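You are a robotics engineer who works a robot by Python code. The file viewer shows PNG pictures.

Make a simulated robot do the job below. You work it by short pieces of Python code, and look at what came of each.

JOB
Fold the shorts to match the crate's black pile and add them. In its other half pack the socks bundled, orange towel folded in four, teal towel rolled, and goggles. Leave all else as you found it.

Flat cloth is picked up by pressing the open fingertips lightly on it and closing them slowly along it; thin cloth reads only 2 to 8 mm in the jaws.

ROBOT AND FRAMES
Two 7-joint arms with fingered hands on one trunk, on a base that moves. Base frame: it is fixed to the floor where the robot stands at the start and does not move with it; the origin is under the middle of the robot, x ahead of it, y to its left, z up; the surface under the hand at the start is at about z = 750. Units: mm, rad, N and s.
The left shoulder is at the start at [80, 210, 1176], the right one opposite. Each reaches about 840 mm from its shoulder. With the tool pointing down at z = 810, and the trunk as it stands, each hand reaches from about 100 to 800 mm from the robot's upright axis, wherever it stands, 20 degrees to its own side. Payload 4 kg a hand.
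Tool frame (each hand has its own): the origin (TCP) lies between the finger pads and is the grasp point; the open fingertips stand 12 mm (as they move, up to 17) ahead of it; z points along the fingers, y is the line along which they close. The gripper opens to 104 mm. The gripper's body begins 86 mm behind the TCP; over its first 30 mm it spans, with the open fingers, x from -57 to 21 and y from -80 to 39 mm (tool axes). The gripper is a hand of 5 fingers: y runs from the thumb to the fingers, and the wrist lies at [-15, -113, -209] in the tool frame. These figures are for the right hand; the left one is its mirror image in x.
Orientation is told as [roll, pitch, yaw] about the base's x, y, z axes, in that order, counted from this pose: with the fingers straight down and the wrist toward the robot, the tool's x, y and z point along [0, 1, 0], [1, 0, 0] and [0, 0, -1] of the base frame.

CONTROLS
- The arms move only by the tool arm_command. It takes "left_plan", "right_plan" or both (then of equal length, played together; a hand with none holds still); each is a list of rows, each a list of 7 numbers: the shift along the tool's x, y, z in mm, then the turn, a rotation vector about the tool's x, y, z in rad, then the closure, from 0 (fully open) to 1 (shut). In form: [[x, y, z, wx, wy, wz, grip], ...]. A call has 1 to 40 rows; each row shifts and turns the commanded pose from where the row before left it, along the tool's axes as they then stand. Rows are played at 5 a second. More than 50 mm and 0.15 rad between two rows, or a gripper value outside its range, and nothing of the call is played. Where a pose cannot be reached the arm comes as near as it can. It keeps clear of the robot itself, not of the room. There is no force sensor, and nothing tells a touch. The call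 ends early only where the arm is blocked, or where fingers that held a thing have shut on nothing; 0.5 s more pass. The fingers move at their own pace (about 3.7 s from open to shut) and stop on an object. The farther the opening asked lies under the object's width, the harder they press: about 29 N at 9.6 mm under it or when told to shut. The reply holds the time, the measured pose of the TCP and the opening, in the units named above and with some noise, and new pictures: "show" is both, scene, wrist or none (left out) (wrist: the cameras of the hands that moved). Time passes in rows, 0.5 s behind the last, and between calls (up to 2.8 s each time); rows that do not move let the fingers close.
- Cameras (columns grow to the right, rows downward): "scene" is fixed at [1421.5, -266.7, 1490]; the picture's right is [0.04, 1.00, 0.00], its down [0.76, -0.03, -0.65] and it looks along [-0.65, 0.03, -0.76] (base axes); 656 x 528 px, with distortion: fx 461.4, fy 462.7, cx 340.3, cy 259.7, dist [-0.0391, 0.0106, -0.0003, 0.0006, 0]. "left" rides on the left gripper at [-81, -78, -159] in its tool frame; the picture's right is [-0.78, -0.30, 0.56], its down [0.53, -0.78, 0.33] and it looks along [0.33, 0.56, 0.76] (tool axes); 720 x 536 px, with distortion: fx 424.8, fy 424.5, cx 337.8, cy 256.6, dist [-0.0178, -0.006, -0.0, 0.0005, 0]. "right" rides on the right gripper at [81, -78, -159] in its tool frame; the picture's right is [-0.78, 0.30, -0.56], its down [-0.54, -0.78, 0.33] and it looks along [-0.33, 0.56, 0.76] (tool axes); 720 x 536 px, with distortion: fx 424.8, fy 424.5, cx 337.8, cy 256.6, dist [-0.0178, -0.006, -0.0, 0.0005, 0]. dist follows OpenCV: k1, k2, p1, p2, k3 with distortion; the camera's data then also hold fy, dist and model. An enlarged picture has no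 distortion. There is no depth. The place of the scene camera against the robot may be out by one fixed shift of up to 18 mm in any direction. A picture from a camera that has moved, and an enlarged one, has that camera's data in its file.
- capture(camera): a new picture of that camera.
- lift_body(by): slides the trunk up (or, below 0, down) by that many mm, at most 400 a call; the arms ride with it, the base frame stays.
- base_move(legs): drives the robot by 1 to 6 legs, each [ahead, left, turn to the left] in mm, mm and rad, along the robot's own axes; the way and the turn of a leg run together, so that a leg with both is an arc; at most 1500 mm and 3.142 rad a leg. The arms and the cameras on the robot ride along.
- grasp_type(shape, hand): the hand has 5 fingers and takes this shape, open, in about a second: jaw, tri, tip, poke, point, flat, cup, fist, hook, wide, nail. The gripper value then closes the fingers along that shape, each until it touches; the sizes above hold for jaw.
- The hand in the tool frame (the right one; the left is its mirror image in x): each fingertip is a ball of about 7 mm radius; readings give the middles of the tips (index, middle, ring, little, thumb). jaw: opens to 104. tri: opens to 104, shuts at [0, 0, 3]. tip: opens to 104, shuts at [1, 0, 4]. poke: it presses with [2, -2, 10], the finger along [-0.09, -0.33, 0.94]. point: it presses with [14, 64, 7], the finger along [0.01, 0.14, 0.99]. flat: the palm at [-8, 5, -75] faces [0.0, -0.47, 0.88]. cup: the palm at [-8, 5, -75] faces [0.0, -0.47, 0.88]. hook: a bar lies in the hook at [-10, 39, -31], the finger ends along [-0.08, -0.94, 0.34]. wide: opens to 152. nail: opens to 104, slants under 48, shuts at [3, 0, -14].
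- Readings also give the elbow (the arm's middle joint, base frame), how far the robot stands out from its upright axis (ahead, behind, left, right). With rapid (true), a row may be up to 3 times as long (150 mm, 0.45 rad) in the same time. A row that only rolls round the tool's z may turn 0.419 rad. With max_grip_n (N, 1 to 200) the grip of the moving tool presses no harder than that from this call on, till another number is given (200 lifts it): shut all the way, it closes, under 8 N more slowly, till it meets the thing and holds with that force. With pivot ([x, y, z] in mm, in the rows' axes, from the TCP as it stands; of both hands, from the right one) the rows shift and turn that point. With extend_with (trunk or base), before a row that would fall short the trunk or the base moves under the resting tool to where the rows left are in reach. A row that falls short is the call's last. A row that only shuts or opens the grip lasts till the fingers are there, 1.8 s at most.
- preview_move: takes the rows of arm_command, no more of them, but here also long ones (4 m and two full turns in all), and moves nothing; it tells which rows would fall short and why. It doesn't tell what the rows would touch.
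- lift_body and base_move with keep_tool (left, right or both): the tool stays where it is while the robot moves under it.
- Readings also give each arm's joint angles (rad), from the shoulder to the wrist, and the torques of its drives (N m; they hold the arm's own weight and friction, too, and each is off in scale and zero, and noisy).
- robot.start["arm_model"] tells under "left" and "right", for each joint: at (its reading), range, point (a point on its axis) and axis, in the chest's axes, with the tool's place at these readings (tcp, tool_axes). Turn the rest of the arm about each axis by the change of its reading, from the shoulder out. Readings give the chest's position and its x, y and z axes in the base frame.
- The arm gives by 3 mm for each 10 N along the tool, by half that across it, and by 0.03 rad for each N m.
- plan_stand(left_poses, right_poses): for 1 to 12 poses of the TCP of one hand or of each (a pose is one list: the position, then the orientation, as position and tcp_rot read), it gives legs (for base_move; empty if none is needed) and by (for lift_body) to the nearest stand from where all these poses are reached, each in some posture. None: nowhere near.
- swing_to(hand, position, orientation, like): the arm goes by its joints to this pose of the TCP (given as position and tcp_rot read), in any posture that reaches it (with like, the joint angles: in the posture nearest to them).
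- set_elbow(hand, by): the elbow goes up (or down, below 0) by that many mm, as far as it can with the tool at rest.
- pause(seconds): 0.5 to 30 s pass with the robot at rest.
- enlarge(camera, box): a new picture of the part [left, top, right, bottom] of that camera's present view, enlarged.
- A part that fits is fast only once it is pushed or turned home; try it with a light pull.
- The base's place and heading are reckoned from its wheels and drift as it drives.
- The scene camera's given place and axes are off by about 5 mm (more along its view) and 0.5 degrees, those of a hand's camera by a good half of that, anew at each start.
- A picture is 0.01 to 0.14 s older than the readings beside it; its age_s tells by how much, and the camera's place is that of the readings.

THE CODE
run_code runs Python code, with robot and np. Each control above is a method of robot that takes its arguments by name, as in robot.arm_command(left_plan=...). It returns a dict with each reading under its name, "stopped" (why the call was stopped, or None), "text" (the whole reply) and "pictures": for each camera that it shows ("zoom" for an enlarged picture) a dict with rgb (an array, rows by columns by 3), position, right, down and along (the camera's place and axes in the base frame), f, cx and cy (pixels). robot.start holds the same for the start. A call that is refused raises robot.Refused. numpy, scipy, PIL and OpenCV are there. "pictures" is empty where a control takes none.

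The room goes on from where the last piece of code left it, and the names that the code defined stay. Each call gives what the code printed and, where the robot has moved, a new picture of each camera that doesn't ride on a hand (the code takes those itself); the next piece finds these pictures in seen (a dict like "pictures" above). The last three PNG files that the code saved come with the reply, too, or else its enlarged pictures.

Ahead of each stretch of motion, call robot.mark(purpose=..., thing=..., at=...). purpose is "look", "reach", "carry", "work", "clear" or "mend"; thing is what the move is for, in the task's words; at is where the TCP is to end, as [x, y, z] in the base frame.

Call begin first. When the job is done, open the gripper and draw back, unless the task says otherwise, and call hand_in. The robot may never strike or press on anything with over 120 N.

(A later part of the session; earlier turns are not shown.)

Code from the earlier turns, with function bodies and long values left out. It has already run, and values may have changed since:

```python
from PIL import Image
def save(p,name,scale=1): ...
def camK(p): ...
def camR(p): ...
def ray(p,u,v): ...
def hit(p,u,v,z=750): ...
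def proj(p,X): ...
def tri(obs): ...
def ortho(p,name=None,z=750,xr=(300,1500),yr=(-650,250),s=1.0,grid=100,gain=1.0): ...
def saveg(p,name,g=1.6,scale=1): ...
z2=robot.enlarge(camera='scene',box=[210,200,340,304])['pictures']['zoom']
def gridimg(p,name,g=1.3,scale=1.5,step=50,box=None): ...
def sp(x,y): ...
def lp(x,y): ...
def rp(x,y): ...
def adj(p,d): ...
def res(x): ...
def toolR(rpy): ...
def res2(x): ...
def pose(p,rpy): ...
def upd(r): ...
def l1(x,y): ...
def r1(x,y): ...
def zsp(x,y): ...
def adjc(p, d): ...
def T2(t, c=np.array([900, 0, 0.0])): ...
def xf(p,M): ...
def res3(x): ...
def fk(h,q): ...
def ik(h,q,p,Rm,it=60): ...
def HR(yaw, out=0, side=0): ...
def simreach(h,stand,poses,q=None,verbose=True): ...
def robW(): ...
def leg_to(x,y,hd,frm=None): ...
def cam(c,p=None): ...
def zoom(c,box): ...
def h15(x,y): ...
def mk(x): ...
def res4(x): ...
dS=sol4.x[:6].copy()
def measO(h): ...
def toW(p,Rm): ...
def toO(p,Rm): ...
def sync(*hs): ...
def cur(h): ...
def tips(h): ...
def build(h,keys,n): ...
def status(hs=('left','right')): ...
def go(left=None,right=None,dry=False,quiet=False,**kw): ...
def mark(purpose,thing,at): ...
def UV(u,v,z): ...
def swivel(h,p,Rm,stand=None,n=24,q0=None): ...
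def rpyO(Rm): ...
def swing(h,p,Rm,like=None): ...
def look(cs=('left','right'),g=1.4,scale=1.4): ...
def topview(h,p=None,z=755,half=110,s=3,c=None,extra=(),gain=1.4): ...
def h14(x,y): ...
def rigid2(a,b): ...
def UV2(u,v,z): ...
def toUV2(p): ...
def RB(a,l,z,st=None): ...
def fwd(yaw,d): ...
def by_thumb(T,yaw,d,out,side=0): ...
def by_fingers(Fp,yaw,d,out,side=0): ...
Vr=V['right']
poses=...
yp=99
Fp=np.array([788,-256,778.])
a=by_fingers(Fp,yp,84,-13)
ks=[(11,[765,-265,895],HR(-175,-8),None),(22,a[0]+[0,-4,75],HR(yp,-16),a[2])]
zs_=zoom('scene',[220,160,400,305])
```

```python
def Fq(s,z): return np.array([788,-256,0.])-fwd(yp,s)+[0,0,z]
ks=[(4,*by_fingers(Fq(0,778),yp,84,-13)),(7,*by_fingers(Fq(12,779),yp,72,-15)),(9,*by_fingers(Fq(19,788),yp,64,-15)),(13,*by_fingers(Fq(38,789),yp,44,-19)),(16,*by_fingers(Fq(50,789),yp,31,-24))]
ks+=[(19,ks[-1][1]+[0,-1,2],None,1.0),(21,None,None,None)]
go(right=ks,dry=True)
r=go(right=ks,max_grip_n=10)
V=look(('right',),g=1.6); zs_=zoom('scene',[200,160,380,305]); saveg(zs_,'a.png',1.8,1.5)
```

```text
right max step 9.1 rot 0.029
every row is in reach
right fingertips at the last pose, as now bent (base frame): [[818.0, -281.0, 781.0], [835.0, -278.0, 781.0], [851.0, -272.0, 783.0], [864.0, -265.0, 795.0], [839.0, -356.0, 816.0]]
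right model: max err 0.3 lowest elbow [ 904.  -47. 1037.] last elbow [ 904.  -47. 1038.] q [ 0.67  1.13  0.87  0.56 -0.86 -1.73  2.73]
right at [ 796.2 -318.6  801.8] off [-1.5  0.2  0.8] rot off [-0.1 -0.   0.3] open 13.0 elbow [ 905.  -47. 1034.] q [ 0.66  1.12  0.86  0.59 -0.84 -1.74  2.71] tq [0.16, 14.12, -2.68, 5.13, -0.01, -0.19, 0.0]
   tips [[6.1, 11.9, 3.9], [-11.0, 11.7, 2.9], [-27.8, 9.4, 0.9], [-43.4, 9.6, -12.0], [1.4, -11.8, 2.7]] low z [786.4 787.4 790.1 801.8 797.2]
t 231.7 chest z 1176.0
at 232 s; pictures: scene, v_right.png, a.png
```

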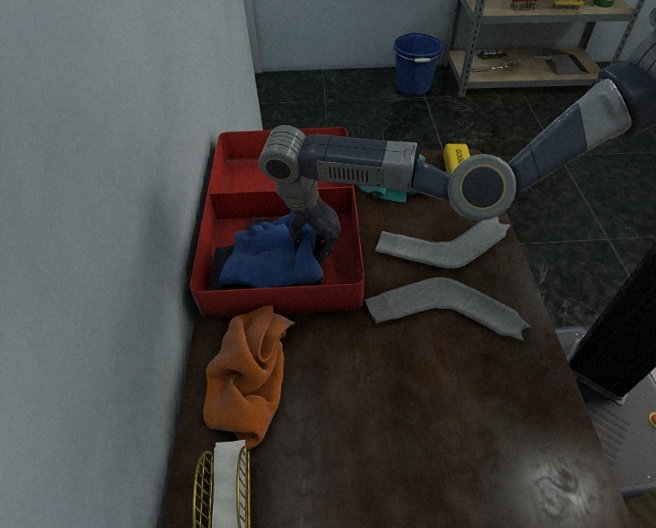

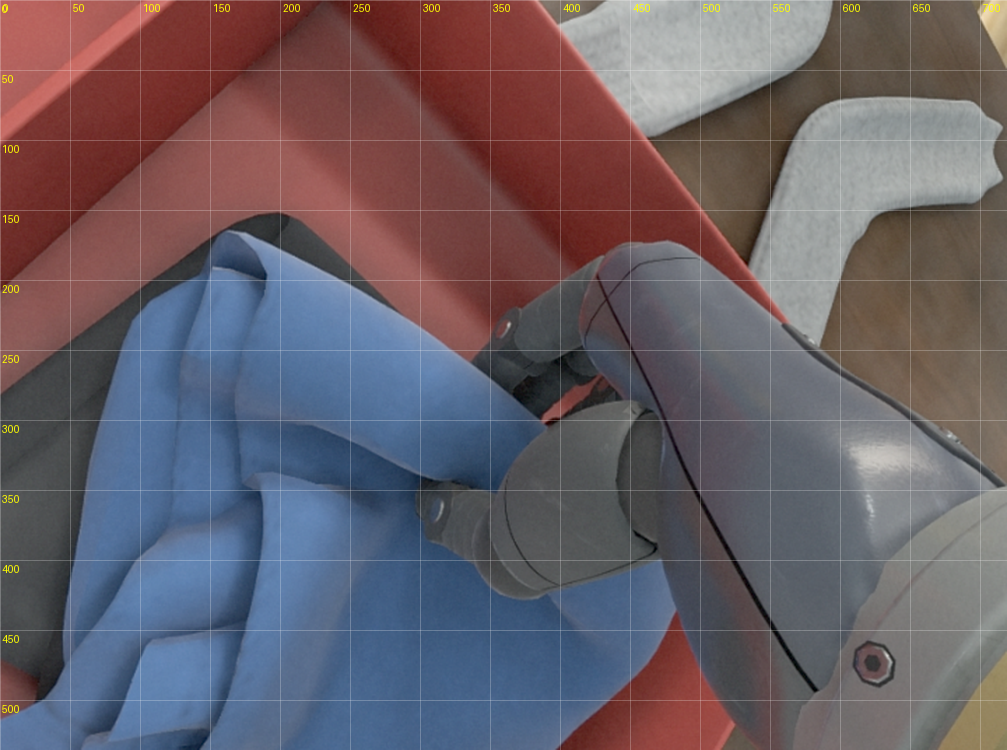

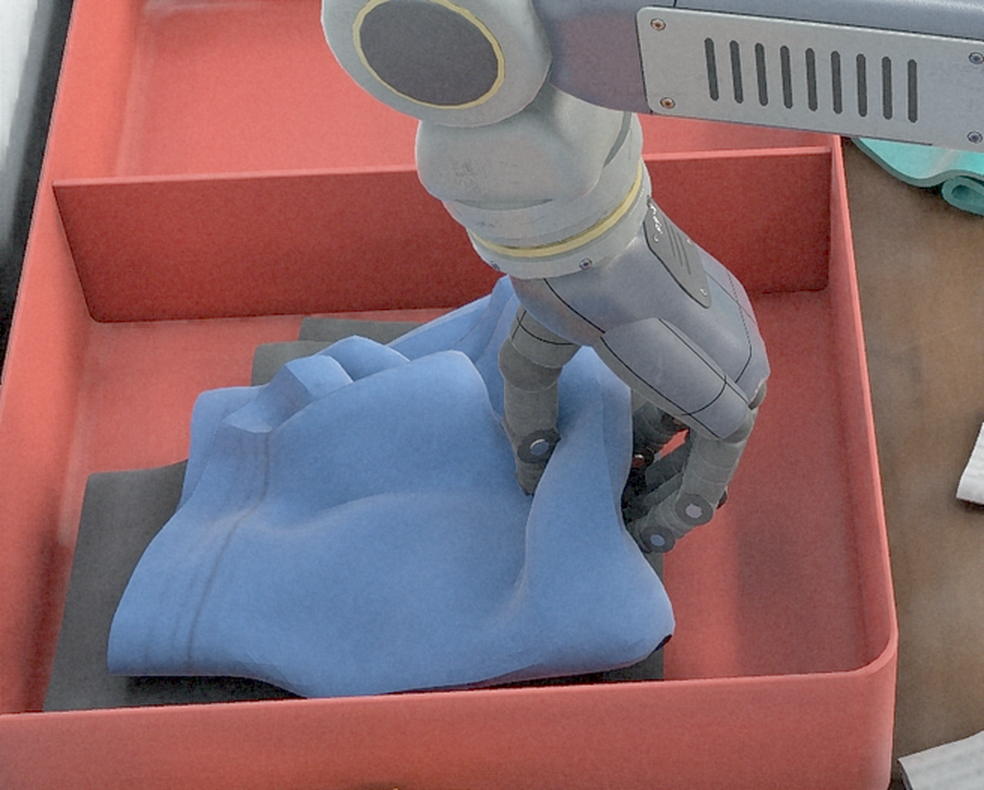

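```python
z2n=cam('scene',robot.enlarge(camera='scene',box=[210,200,340,304])['pictures']['zoom'])
A=(255*(z2['rgb']/255.)**(1/2)).astype(np.uint8);B=(255*(z2n['rgb']/255.)**(1/2)).astype(np.uint8)
Image.fromarray(np.hstack([A,B])).save('a.png')
print('black waist now',hit(zs_,88/1.5,475/1.5,772).round(),'leg1',hit(zs_,256/1.5,345/1.5,775).round(),'leg2',hit(zs_,302/1.5,320/1.5,765).round(),'fold',hit(zs_,663/1.5,670/1.5,775).round())
z2c=adj(z2,dS);print('before',hit(z2c,130/1.5,356/1.5,772).round(),hit(z2c,352/1.5,175/1.5,775).round(),hit(z2c,413/1.5,137/1.5,765).round(),hit(z2c,855/1.5,640/1.5,775).round())
```

```text
black waist now [ 772. -504.  772.] leg1 [ 708. -446.  775.] leg2 [ 684. -431.  765.] fold [ 877. -288.  775.]
before [ 772. -481.  772.] [ 708. -424.  775.] [ 683. -410.  765.] [ 881. -284.  775.]
at 234 s; pictures: a.png
```

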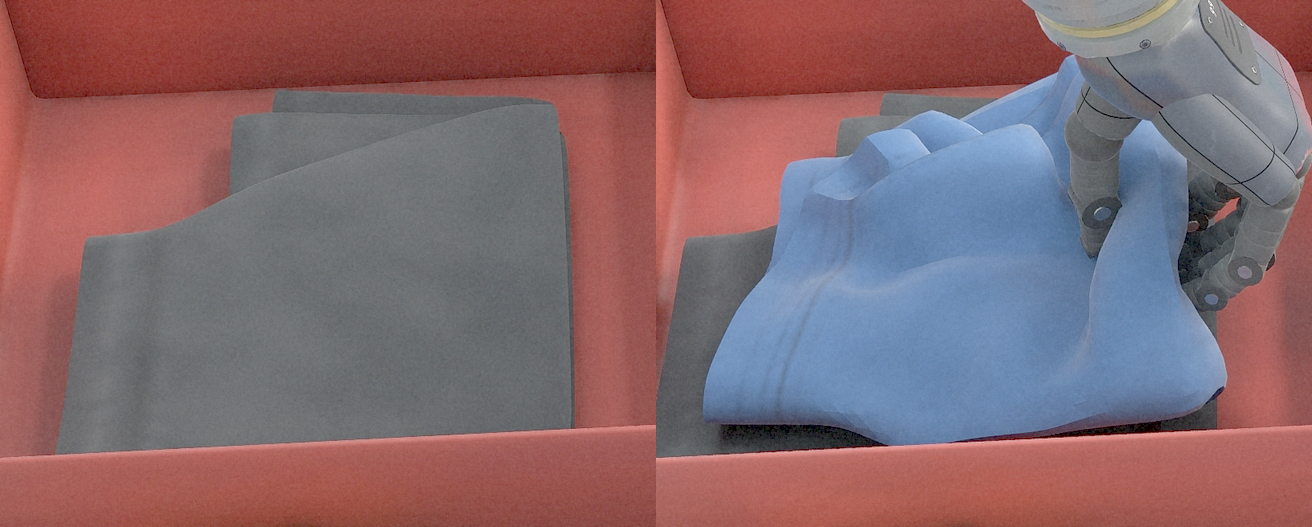

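```python
p,Rm=cur('right')
mark('mend','black pile',p+[0,22,-4])
r=go(right=[(2,p+[0,0,-4.5],None,None)])
```

```text
right at [ 795.9 -318.6  798.3] off [-1.8  0.1  1.8] rot off [-0.1 -0.   0.3] open 11.6 elbow [ 904.  -47. 1034.] q [ 0.66  1.12  0.86  0.58 -0.84 -1.74  2.71] tq [0.08, 12.68, -2.09, 4.53, 0.05, -0.26, 0.03]
   tips [[6.4, 12.0, 2.2], [-11.1, 10.5, 3.0], [-28.4, 6.6, 0.8], [-43.3, 8.8, -12.0], [0.0, -11.8, 1.0]] low z [784.4 784.3 787.9 798.7 795.2]
t 235.5 chest z 1176.0
at 236 s; pictures: scene
```

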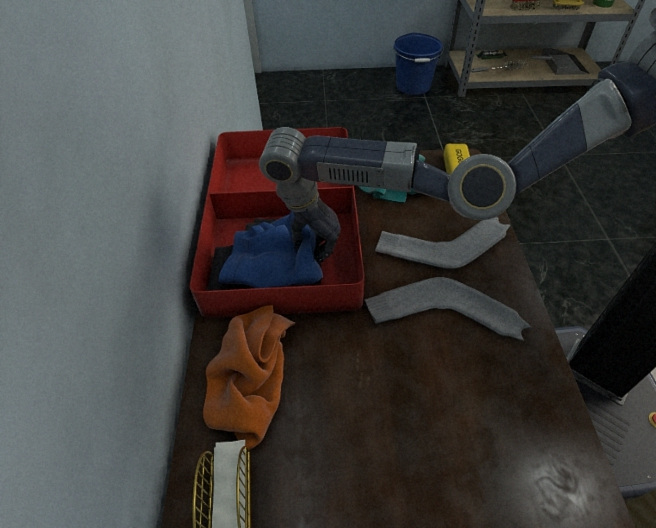

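```python
p,Rm=cur('right')
r=go(right=[(4,p+[0,22,0],None,None)])
z2n=cam('scene',robot.enlarge(camera='scene',box=[210,200,340,304])['pictures']['zoom'])
B=(255*(z2n['rgb']/255.)**(1/2)).astype(np.uint8);Image.fromarray(np.hstack([A,B])).save('a.png'); V=look(('right',),g=1.6)
```

```text
right at [ 796.2 -297.6  797.9] off [-1.6 -0.9  1.4] rot off [-0.3 -0.   0.2] open 9.3 elbow [ 922.  -31. 1017.] q [ 0.59  1.05  0.91  0.76 -0.86 -1.78  2.64] tq [0.42, 11.53, -2.3, 4.66, -0.21, -1.23, 0.01]
   tips [[5.8, 10.9, 3.8], [-11.4, 10.1, 3.6], [-27.9, 5.7, -0.1], [-42.8, 7.9, -11.1], [-0.2, -10.1, 1.8]] low z [783.  783.5 788.6 797.8 793.4]
t 239.7 chest z 1175.7
at 240 s; pictures: scene, a.png, v_right.png
```

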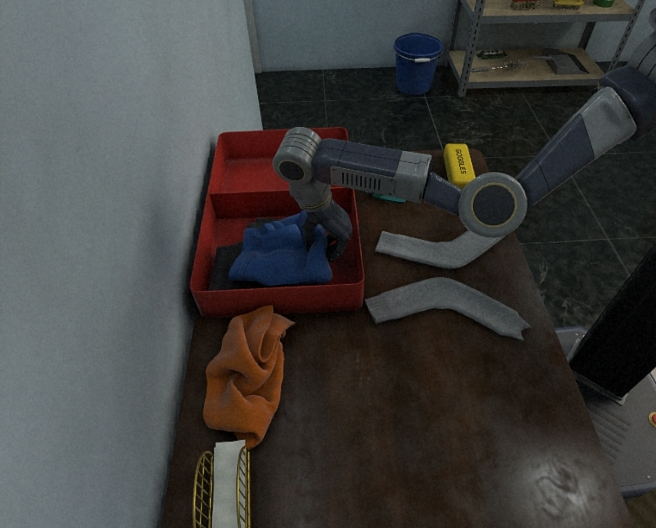

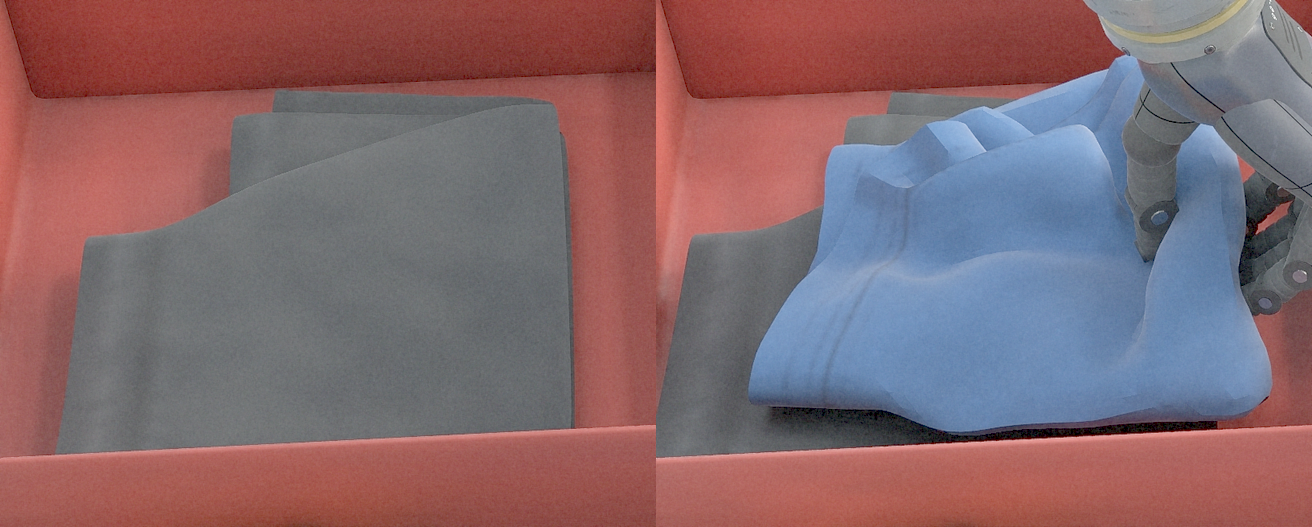

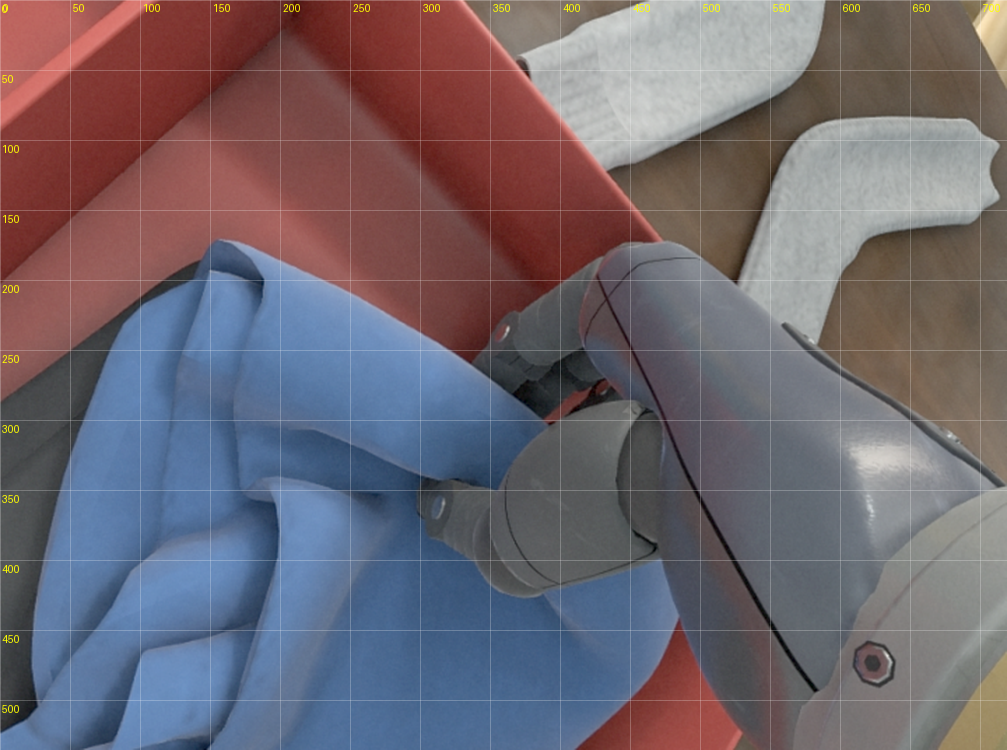

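```python
mark('mend','shorts',[802,-340,808])
ks=[(4,[800,-310,860],HR(95,-30),None),(10,[802,-355,955],HR(90,-38),None)]
go(right=ks,dry=True)
r=go(right=ks)
V=look(('right',),g=1.6); zs_=zoom('scene',[170,130,400,315]); saveg(zs_,'a.png',1.8,1.5)
```

```text
right max step 18.5 rot 0.031
every row is in reach
right fingertips at the last pose, as now bent (base frame): [[831.0, -346.0, 945.0], [848.0, -346.0, 946.0], [864.0, -346.0, 951.0], [879.0, -337.0, 960.0], [837.0, -362.0, 960.0]]
right model: max err 0.3 lowest elbow [ 927.  -31. 1021.] last elbow [ 935.  -59. 1086.] q [ 0.56  1.31  0.86  0.85 -0.87 -1.86  2.77]
right at [ 800.4 -355.   955.6] off [-1.6 -0.   0.6] rot off [-0.1  0.4  0.1] open 4.8 elbow [ 943.  -60. 1091.] q [ 0.54  1.32  0.92  0.88 -0.94 -1.85  2.73] tq [0.41, 14.57, -4.48, 4.71, 0.04, 0.19, 0.01]
   tips [[6.4, 9.3, 5.0], [-10.9, 9.1, 3.4], [-28.3, 5.0, 1.1], [-42.2, 4.9, -12.5], [0.7, -9.7, 2.7]] low z [939.  940.2 944.4 955.1 952.5]
t 243.0 chest z 1175.9
at 244 s; pictures: scene, v_right.png, a.png
```

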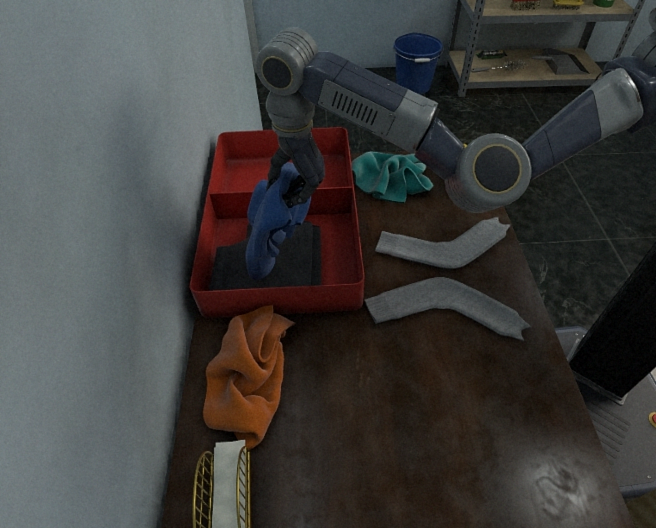

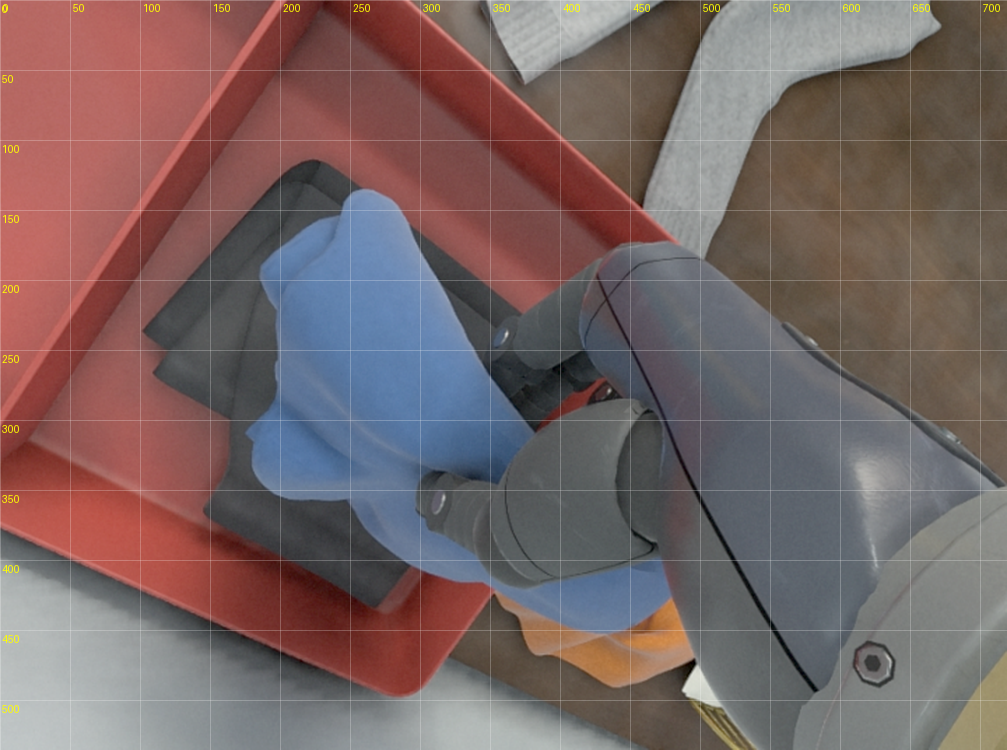

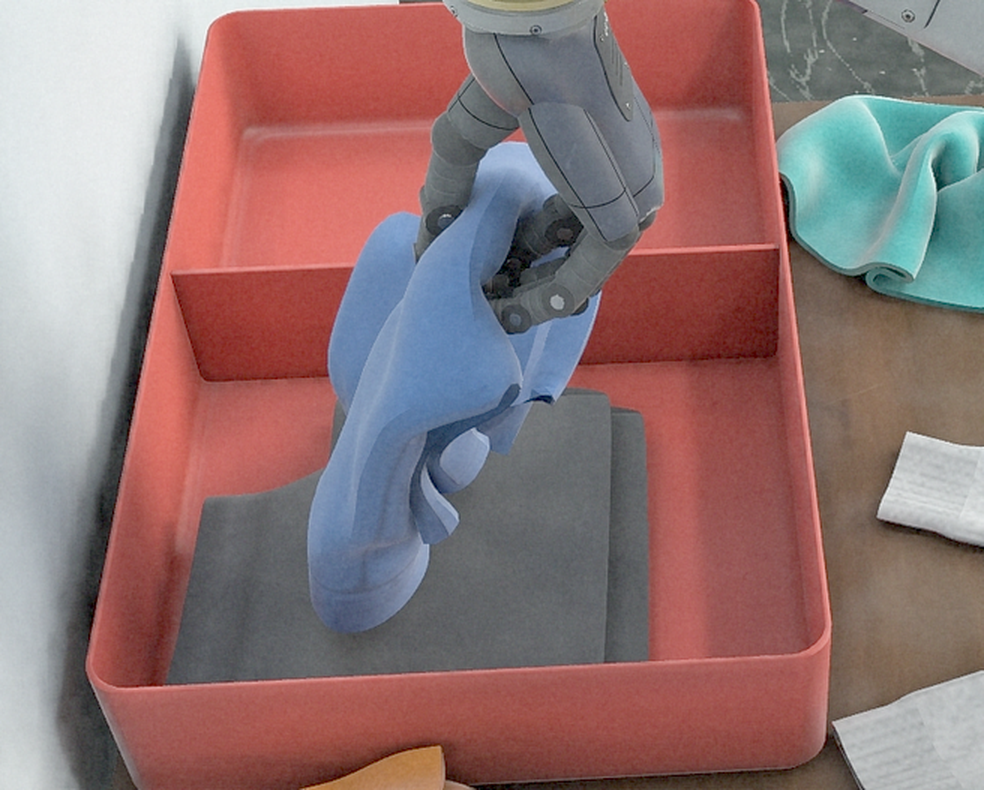

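```python
zB=zoom('scene',[235,175,335,285]); gridimg(zB,'a.png',g=2.0,scale=1.6)
zA=zoom('right',[120,100,380,400]); gridimg(zA,'b.png',g=1.6,scale=1.4)
```

```text
at 247 s; pictures: a.png, b.png
```

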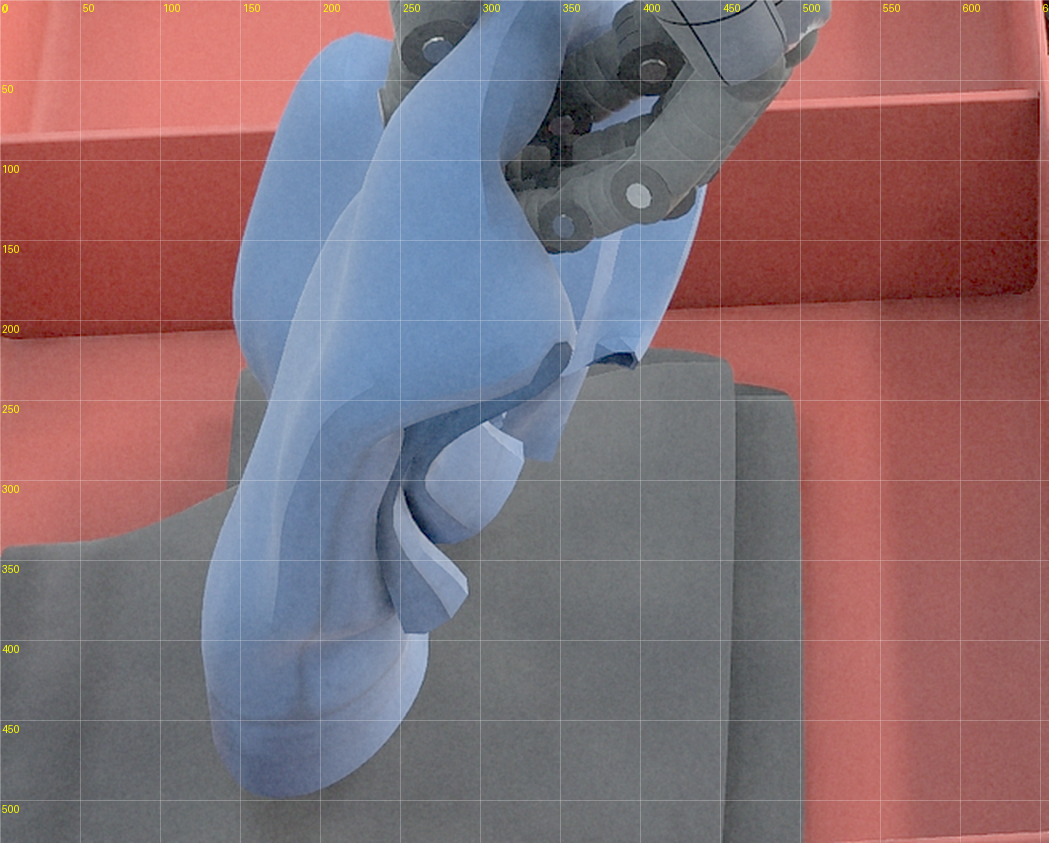

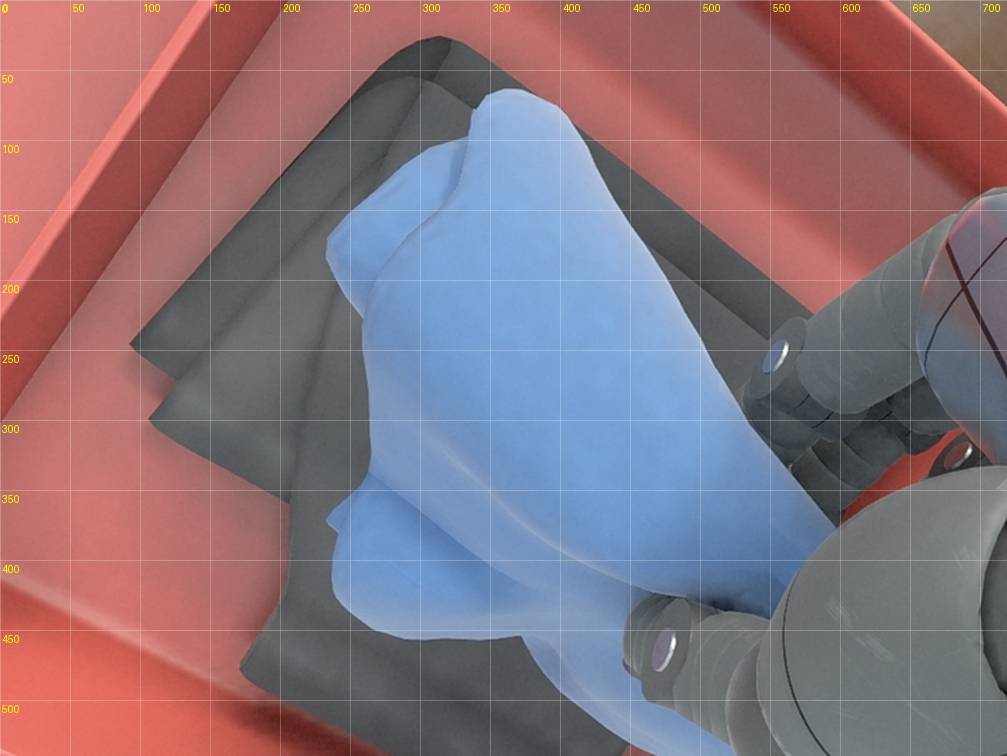

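```python
mark('mend','shorts',[1140,-70,785])
ks=[(4,[810,-340,1000],HR(112,-40),None),(14,[960,-290,1000],HR(180,-12),None),(25,[1130,-285,925],HR(-98,12),None),(28,[1135,-255,872],HR(-96,20),None),(33,[1138,-175,808],HR(-94,34),None),(38,[1140,-80,782],HR(-92,44),None)]
go(right=ks,dry=True)
```

```text
right max step 23.0 rot 0.135
every row is in reach
right fingertips at the last pose, as now bent (base frame): [[1171.0, -76.0, 786.0], [1154.0, -75.0, 785.0], [1137.0, -70.0, 785.0], [1123.0, -60.0, 795.0], [1166.0, -61.0, 773.0]]
right model: max err 0.3 lowest elbow [841. 217. 876.] last elbow [841. 217. 876.] q [-0.78  0.05  0.27  1.38 -1.45 -1.35  1.68]
at 247 s; pictures: scene
```

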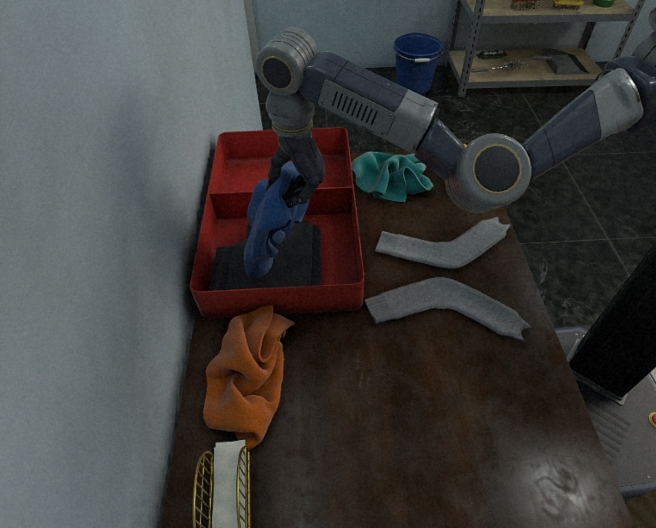

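```python
r=go(right=ks)
V=look(('right',),g=1.6); zs_=zoom('scene',[320,330,560,523]); saveg(zs_,'a.png',1.6,1.5)
```

```text
right at [1138.3  -78.7  781.8] off [-1.7  1.3 -0.2] rot off [0.1 0.1 0.2] open 5.3 elbow [839. 223. 875.] q [-1.18  0.05  0.7   1.4  -1.47 -1.34  1.68] tq [0.57, 4.15, -0.15, 8.86, -0.77, -0.02, -0.03]
   tips [[6.1, 11.3, 4.1], [-10.9, 9.1, 3.4], [-28.0, 3.5, -0.1], [-42.2, 4.9, -12.5], [1.4, -11.0, 3.2]] low z [779.7 778.7 777.3 787.3 764.9]
t 257.2 chest z 1175.8
at 258 s; pictures: scene, v_right.png, a.png
```

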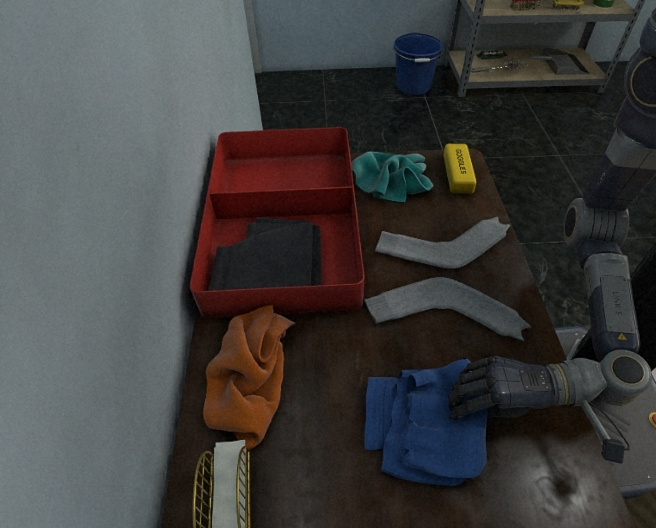

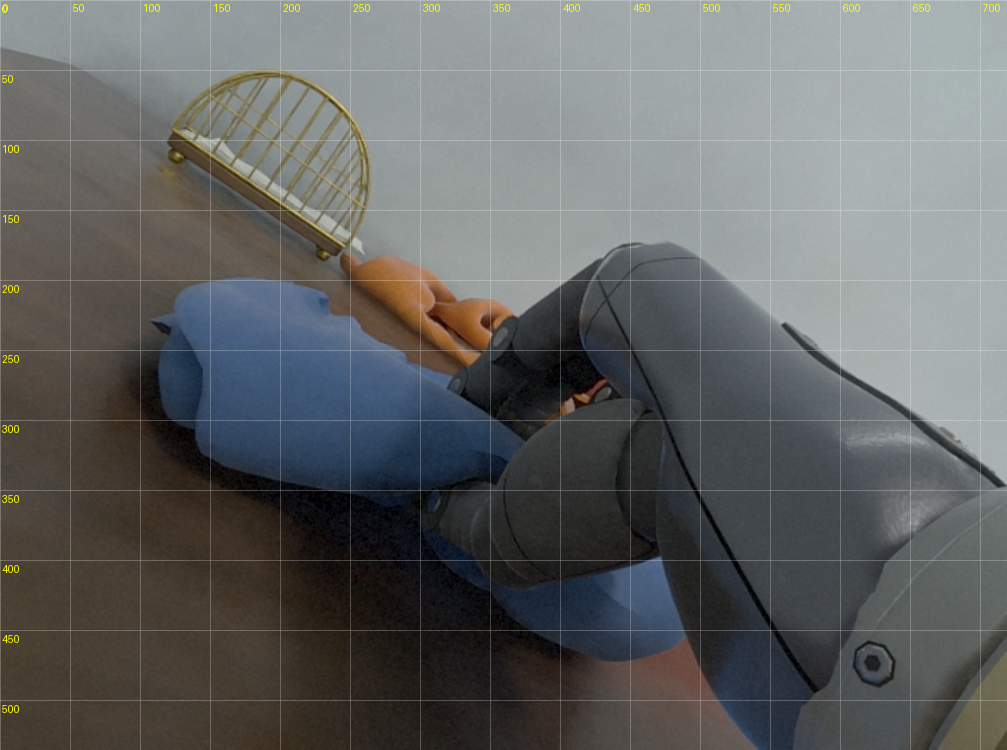

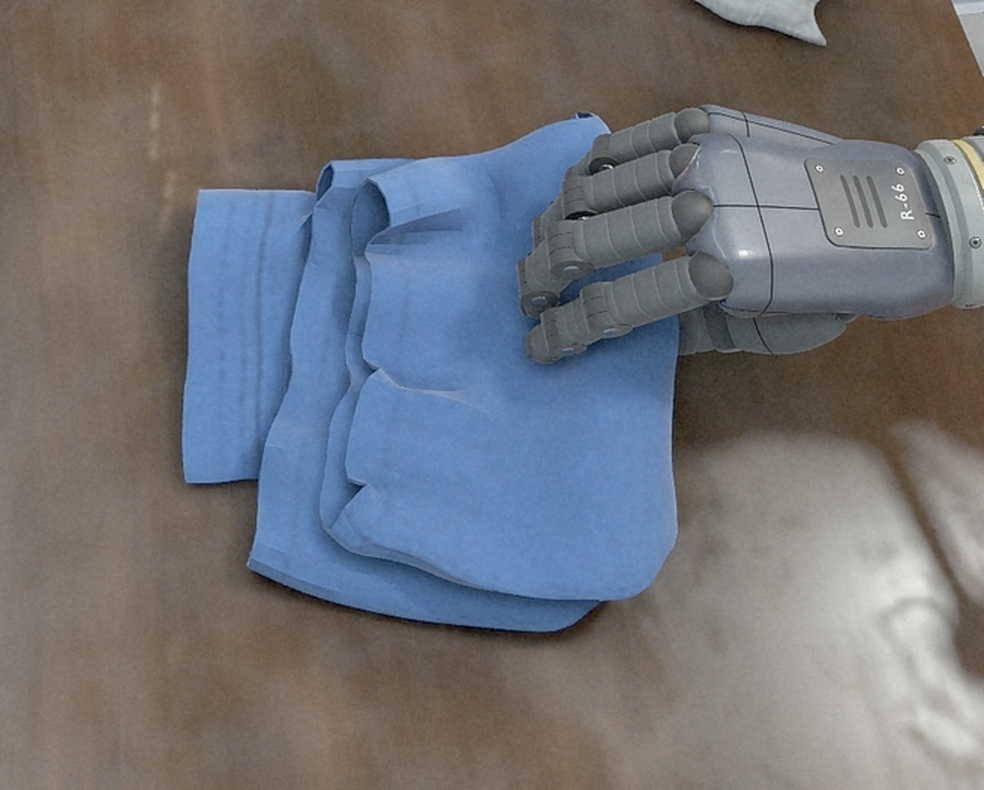

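```python
T=tips('right')[4]; print(T)
mark('mend','shorts',[1130,-128,770])
ks=[(4,*by_thumb(T+[0,2,-3],-92,42,40)),(8,*by_thumb(T+[0,62,-3],-92,46,34)),(12,[1120,-30,850],HR(-62,15),.7),(21,[1110,-95,840],HR(0,0),.87)]
go(right=ks,dry=True)
r=go(right=ks)
V=look(('right',),g=1.6); zs_=zoom('scene',[320,330,560,523]); saveg(zs_,'a.png',1.6,1.5)
ortho(V['right'],'b.png',z=768,xr=(1020,1280),yr=(-260,0),s=3,gain=1.6,grid=20)
```

```text
[1139.8762289   -73.04909703  771.86594203]
right max step 23.5 rot 0.154
every row is in reach
right fingertips at the last pose, as now bent (base frame): [[1147.0, -76.0, 836.0], [1146.0, -93.0, 836.0], [1141.0, -110.0, 840.0], [1143.0, -124.0, 853.0], [1125.0, -80.0, 837.0]]
right model: max err 0.2 lowest elbow [838. 224. 876.] last elbow [998. 163. 922.] q [-0.31  0.6   0.99  1.64  0.15 -1.85 -1.31]
Traceback (most recent call last):
  File "code76", line 6, in <module>
    r=go(right=ks)
  File "code16", line 37, in go
    elif not kw.get('rapid'): assert ms<=50 and mr<=0.15,(h,ms,mr)
                                     ^^^^^^^^^^^^^^^^^^^
AssertionError: ('right', np.float64(23.530153847314466), np.float64(0.15443326211366887))
at 258 s; pictures: scene
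```

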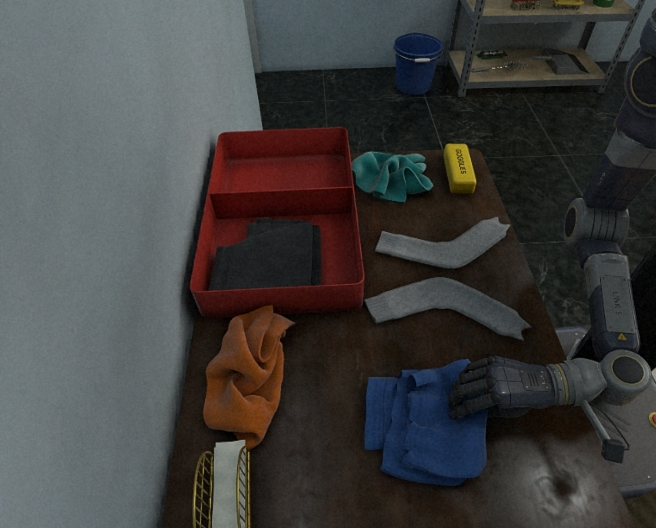

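```python
ks=[(4,*by_thumb(T+[0,2,-3],-92,42,40)),(8,*by_thumb(T+[0,62,-3],-92,46,34)),(13,[1120,-30,850],HR(-62,15),.7),(21,[1112,-105,835],HR(0,0),.87)]
r=go(right=ks)
V=look(('right',),g=1.6); zs_=zoom('scene',[320,330,560,523]); saveg(zs_,'a.png',1.6,1.5)
ortho(V['right'],'b.png',z=768,xr=(1020,1280),yr=(-260,0),s=3,gain=1.6,grid=20)
```

```text
right at [1110.5 -104.6  835.1] off [-1.5  0.4  0.1] rot off [-0.1  0.3  0.2] open 12.7 elbow [999. 156. 924.] q [-0.29  0.61  0.99  1.61  0.13 -1.84 -1.33] tq [0.11, 8.79, -2.57, 6.48, 0.65, 0.47, 0.04]
   tips [[6.1, 14.6, 4.0], [-11.1, 14.3, 3.5], [-27.9, 15.5, 0.4], [-42.7, 16.9, -12.3], [-0.3, -14.0, 3.0]] low z [824.  824.6 827.7 840.4 825.2]
t 265.0 chest z 1175.8
at 266 s; pictures: scene, v_right.png, a.png, b.png
```

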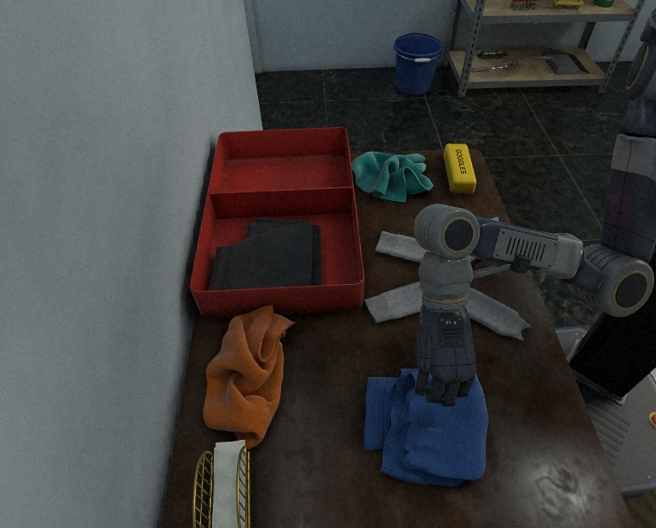

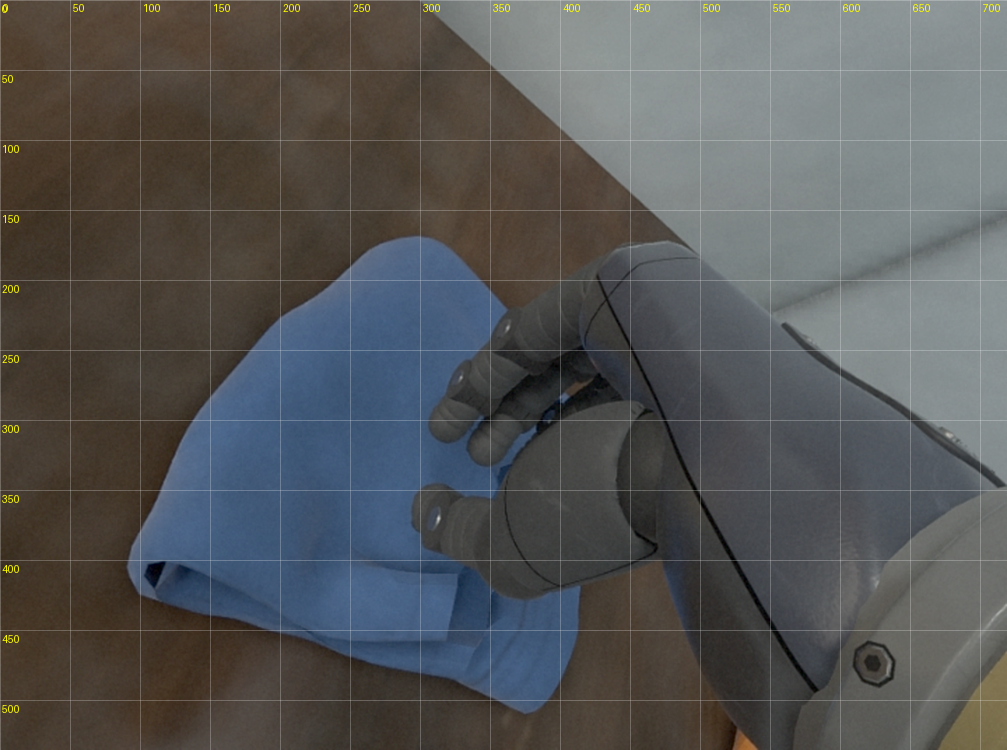

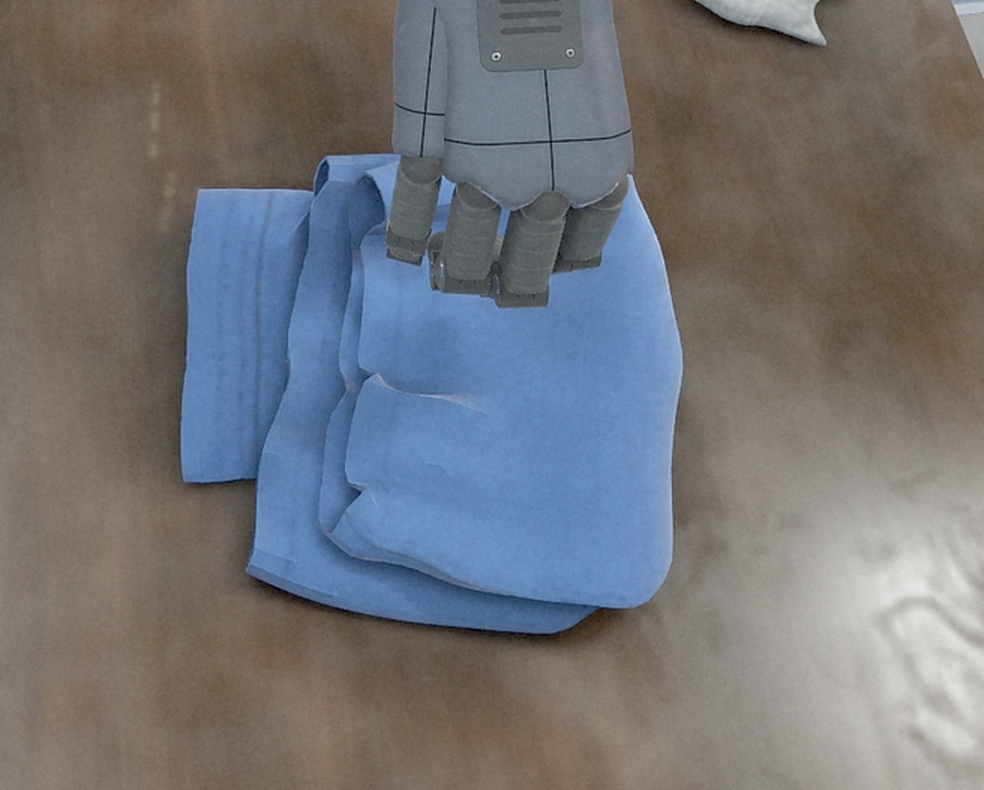

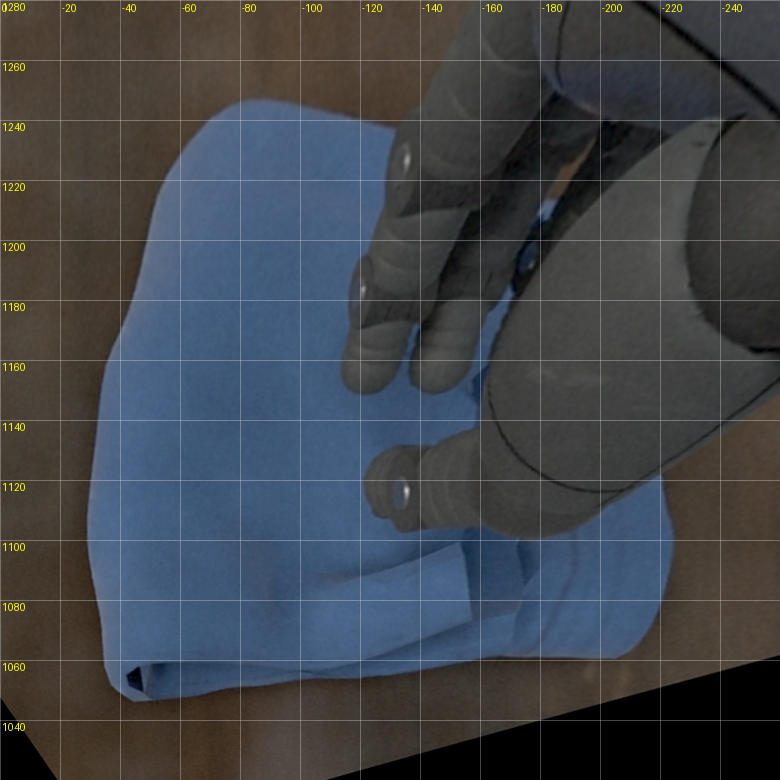

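```python
c=np.array([1133,-130,768.])
r=go(right=[(3,c+[0,0,16],HR(0,0.5),None),(6,c,None,None),(23,c+[0,0,-0.5],None,0.0)])
p,_=cur('right')
r=go(right=[(2,p+[3,0,22],None,None),(10,[1150,-30,850],HR(-62,5),.3)],quiet=True)
V=look(('right',),g=1.6); zs_=zoom('scene',[320,330,560,523]); saveg(zs_,'a.png',1.6,1.5)
ortho(V['right'],'b.png',z=768,xr=(1020,1280),yr=(-260,0),s=3,gain=1.6,grid=20)
```

```text
right at [1131.9 -129.1  770.1] off [-1.1  0.9  2.6] rot off [-0.3 -0.3 -0.1] open 96.2 elbow [994. 152. 923.] q [-0.26  0.6   1.01  1.37  0.16 -1.61 -1.42] tq [0.59, 7.65, -2.29, 5.02, 0.03, 0.19, -0.03]
   tips [[6.2, 49.0, 5.2], [-10.9, 59.0, 3.5], [-27.5, 60.6, 0.5], [-43.0, 57.2, -18.6], [0.5, -60.1, 1.8]] low z [758.6 760.5 763.6 782.7 760.5]
t 280.5 chest z 1176.3
at 284 s; pictures: scene, v_right.png, a.png, b.png
```

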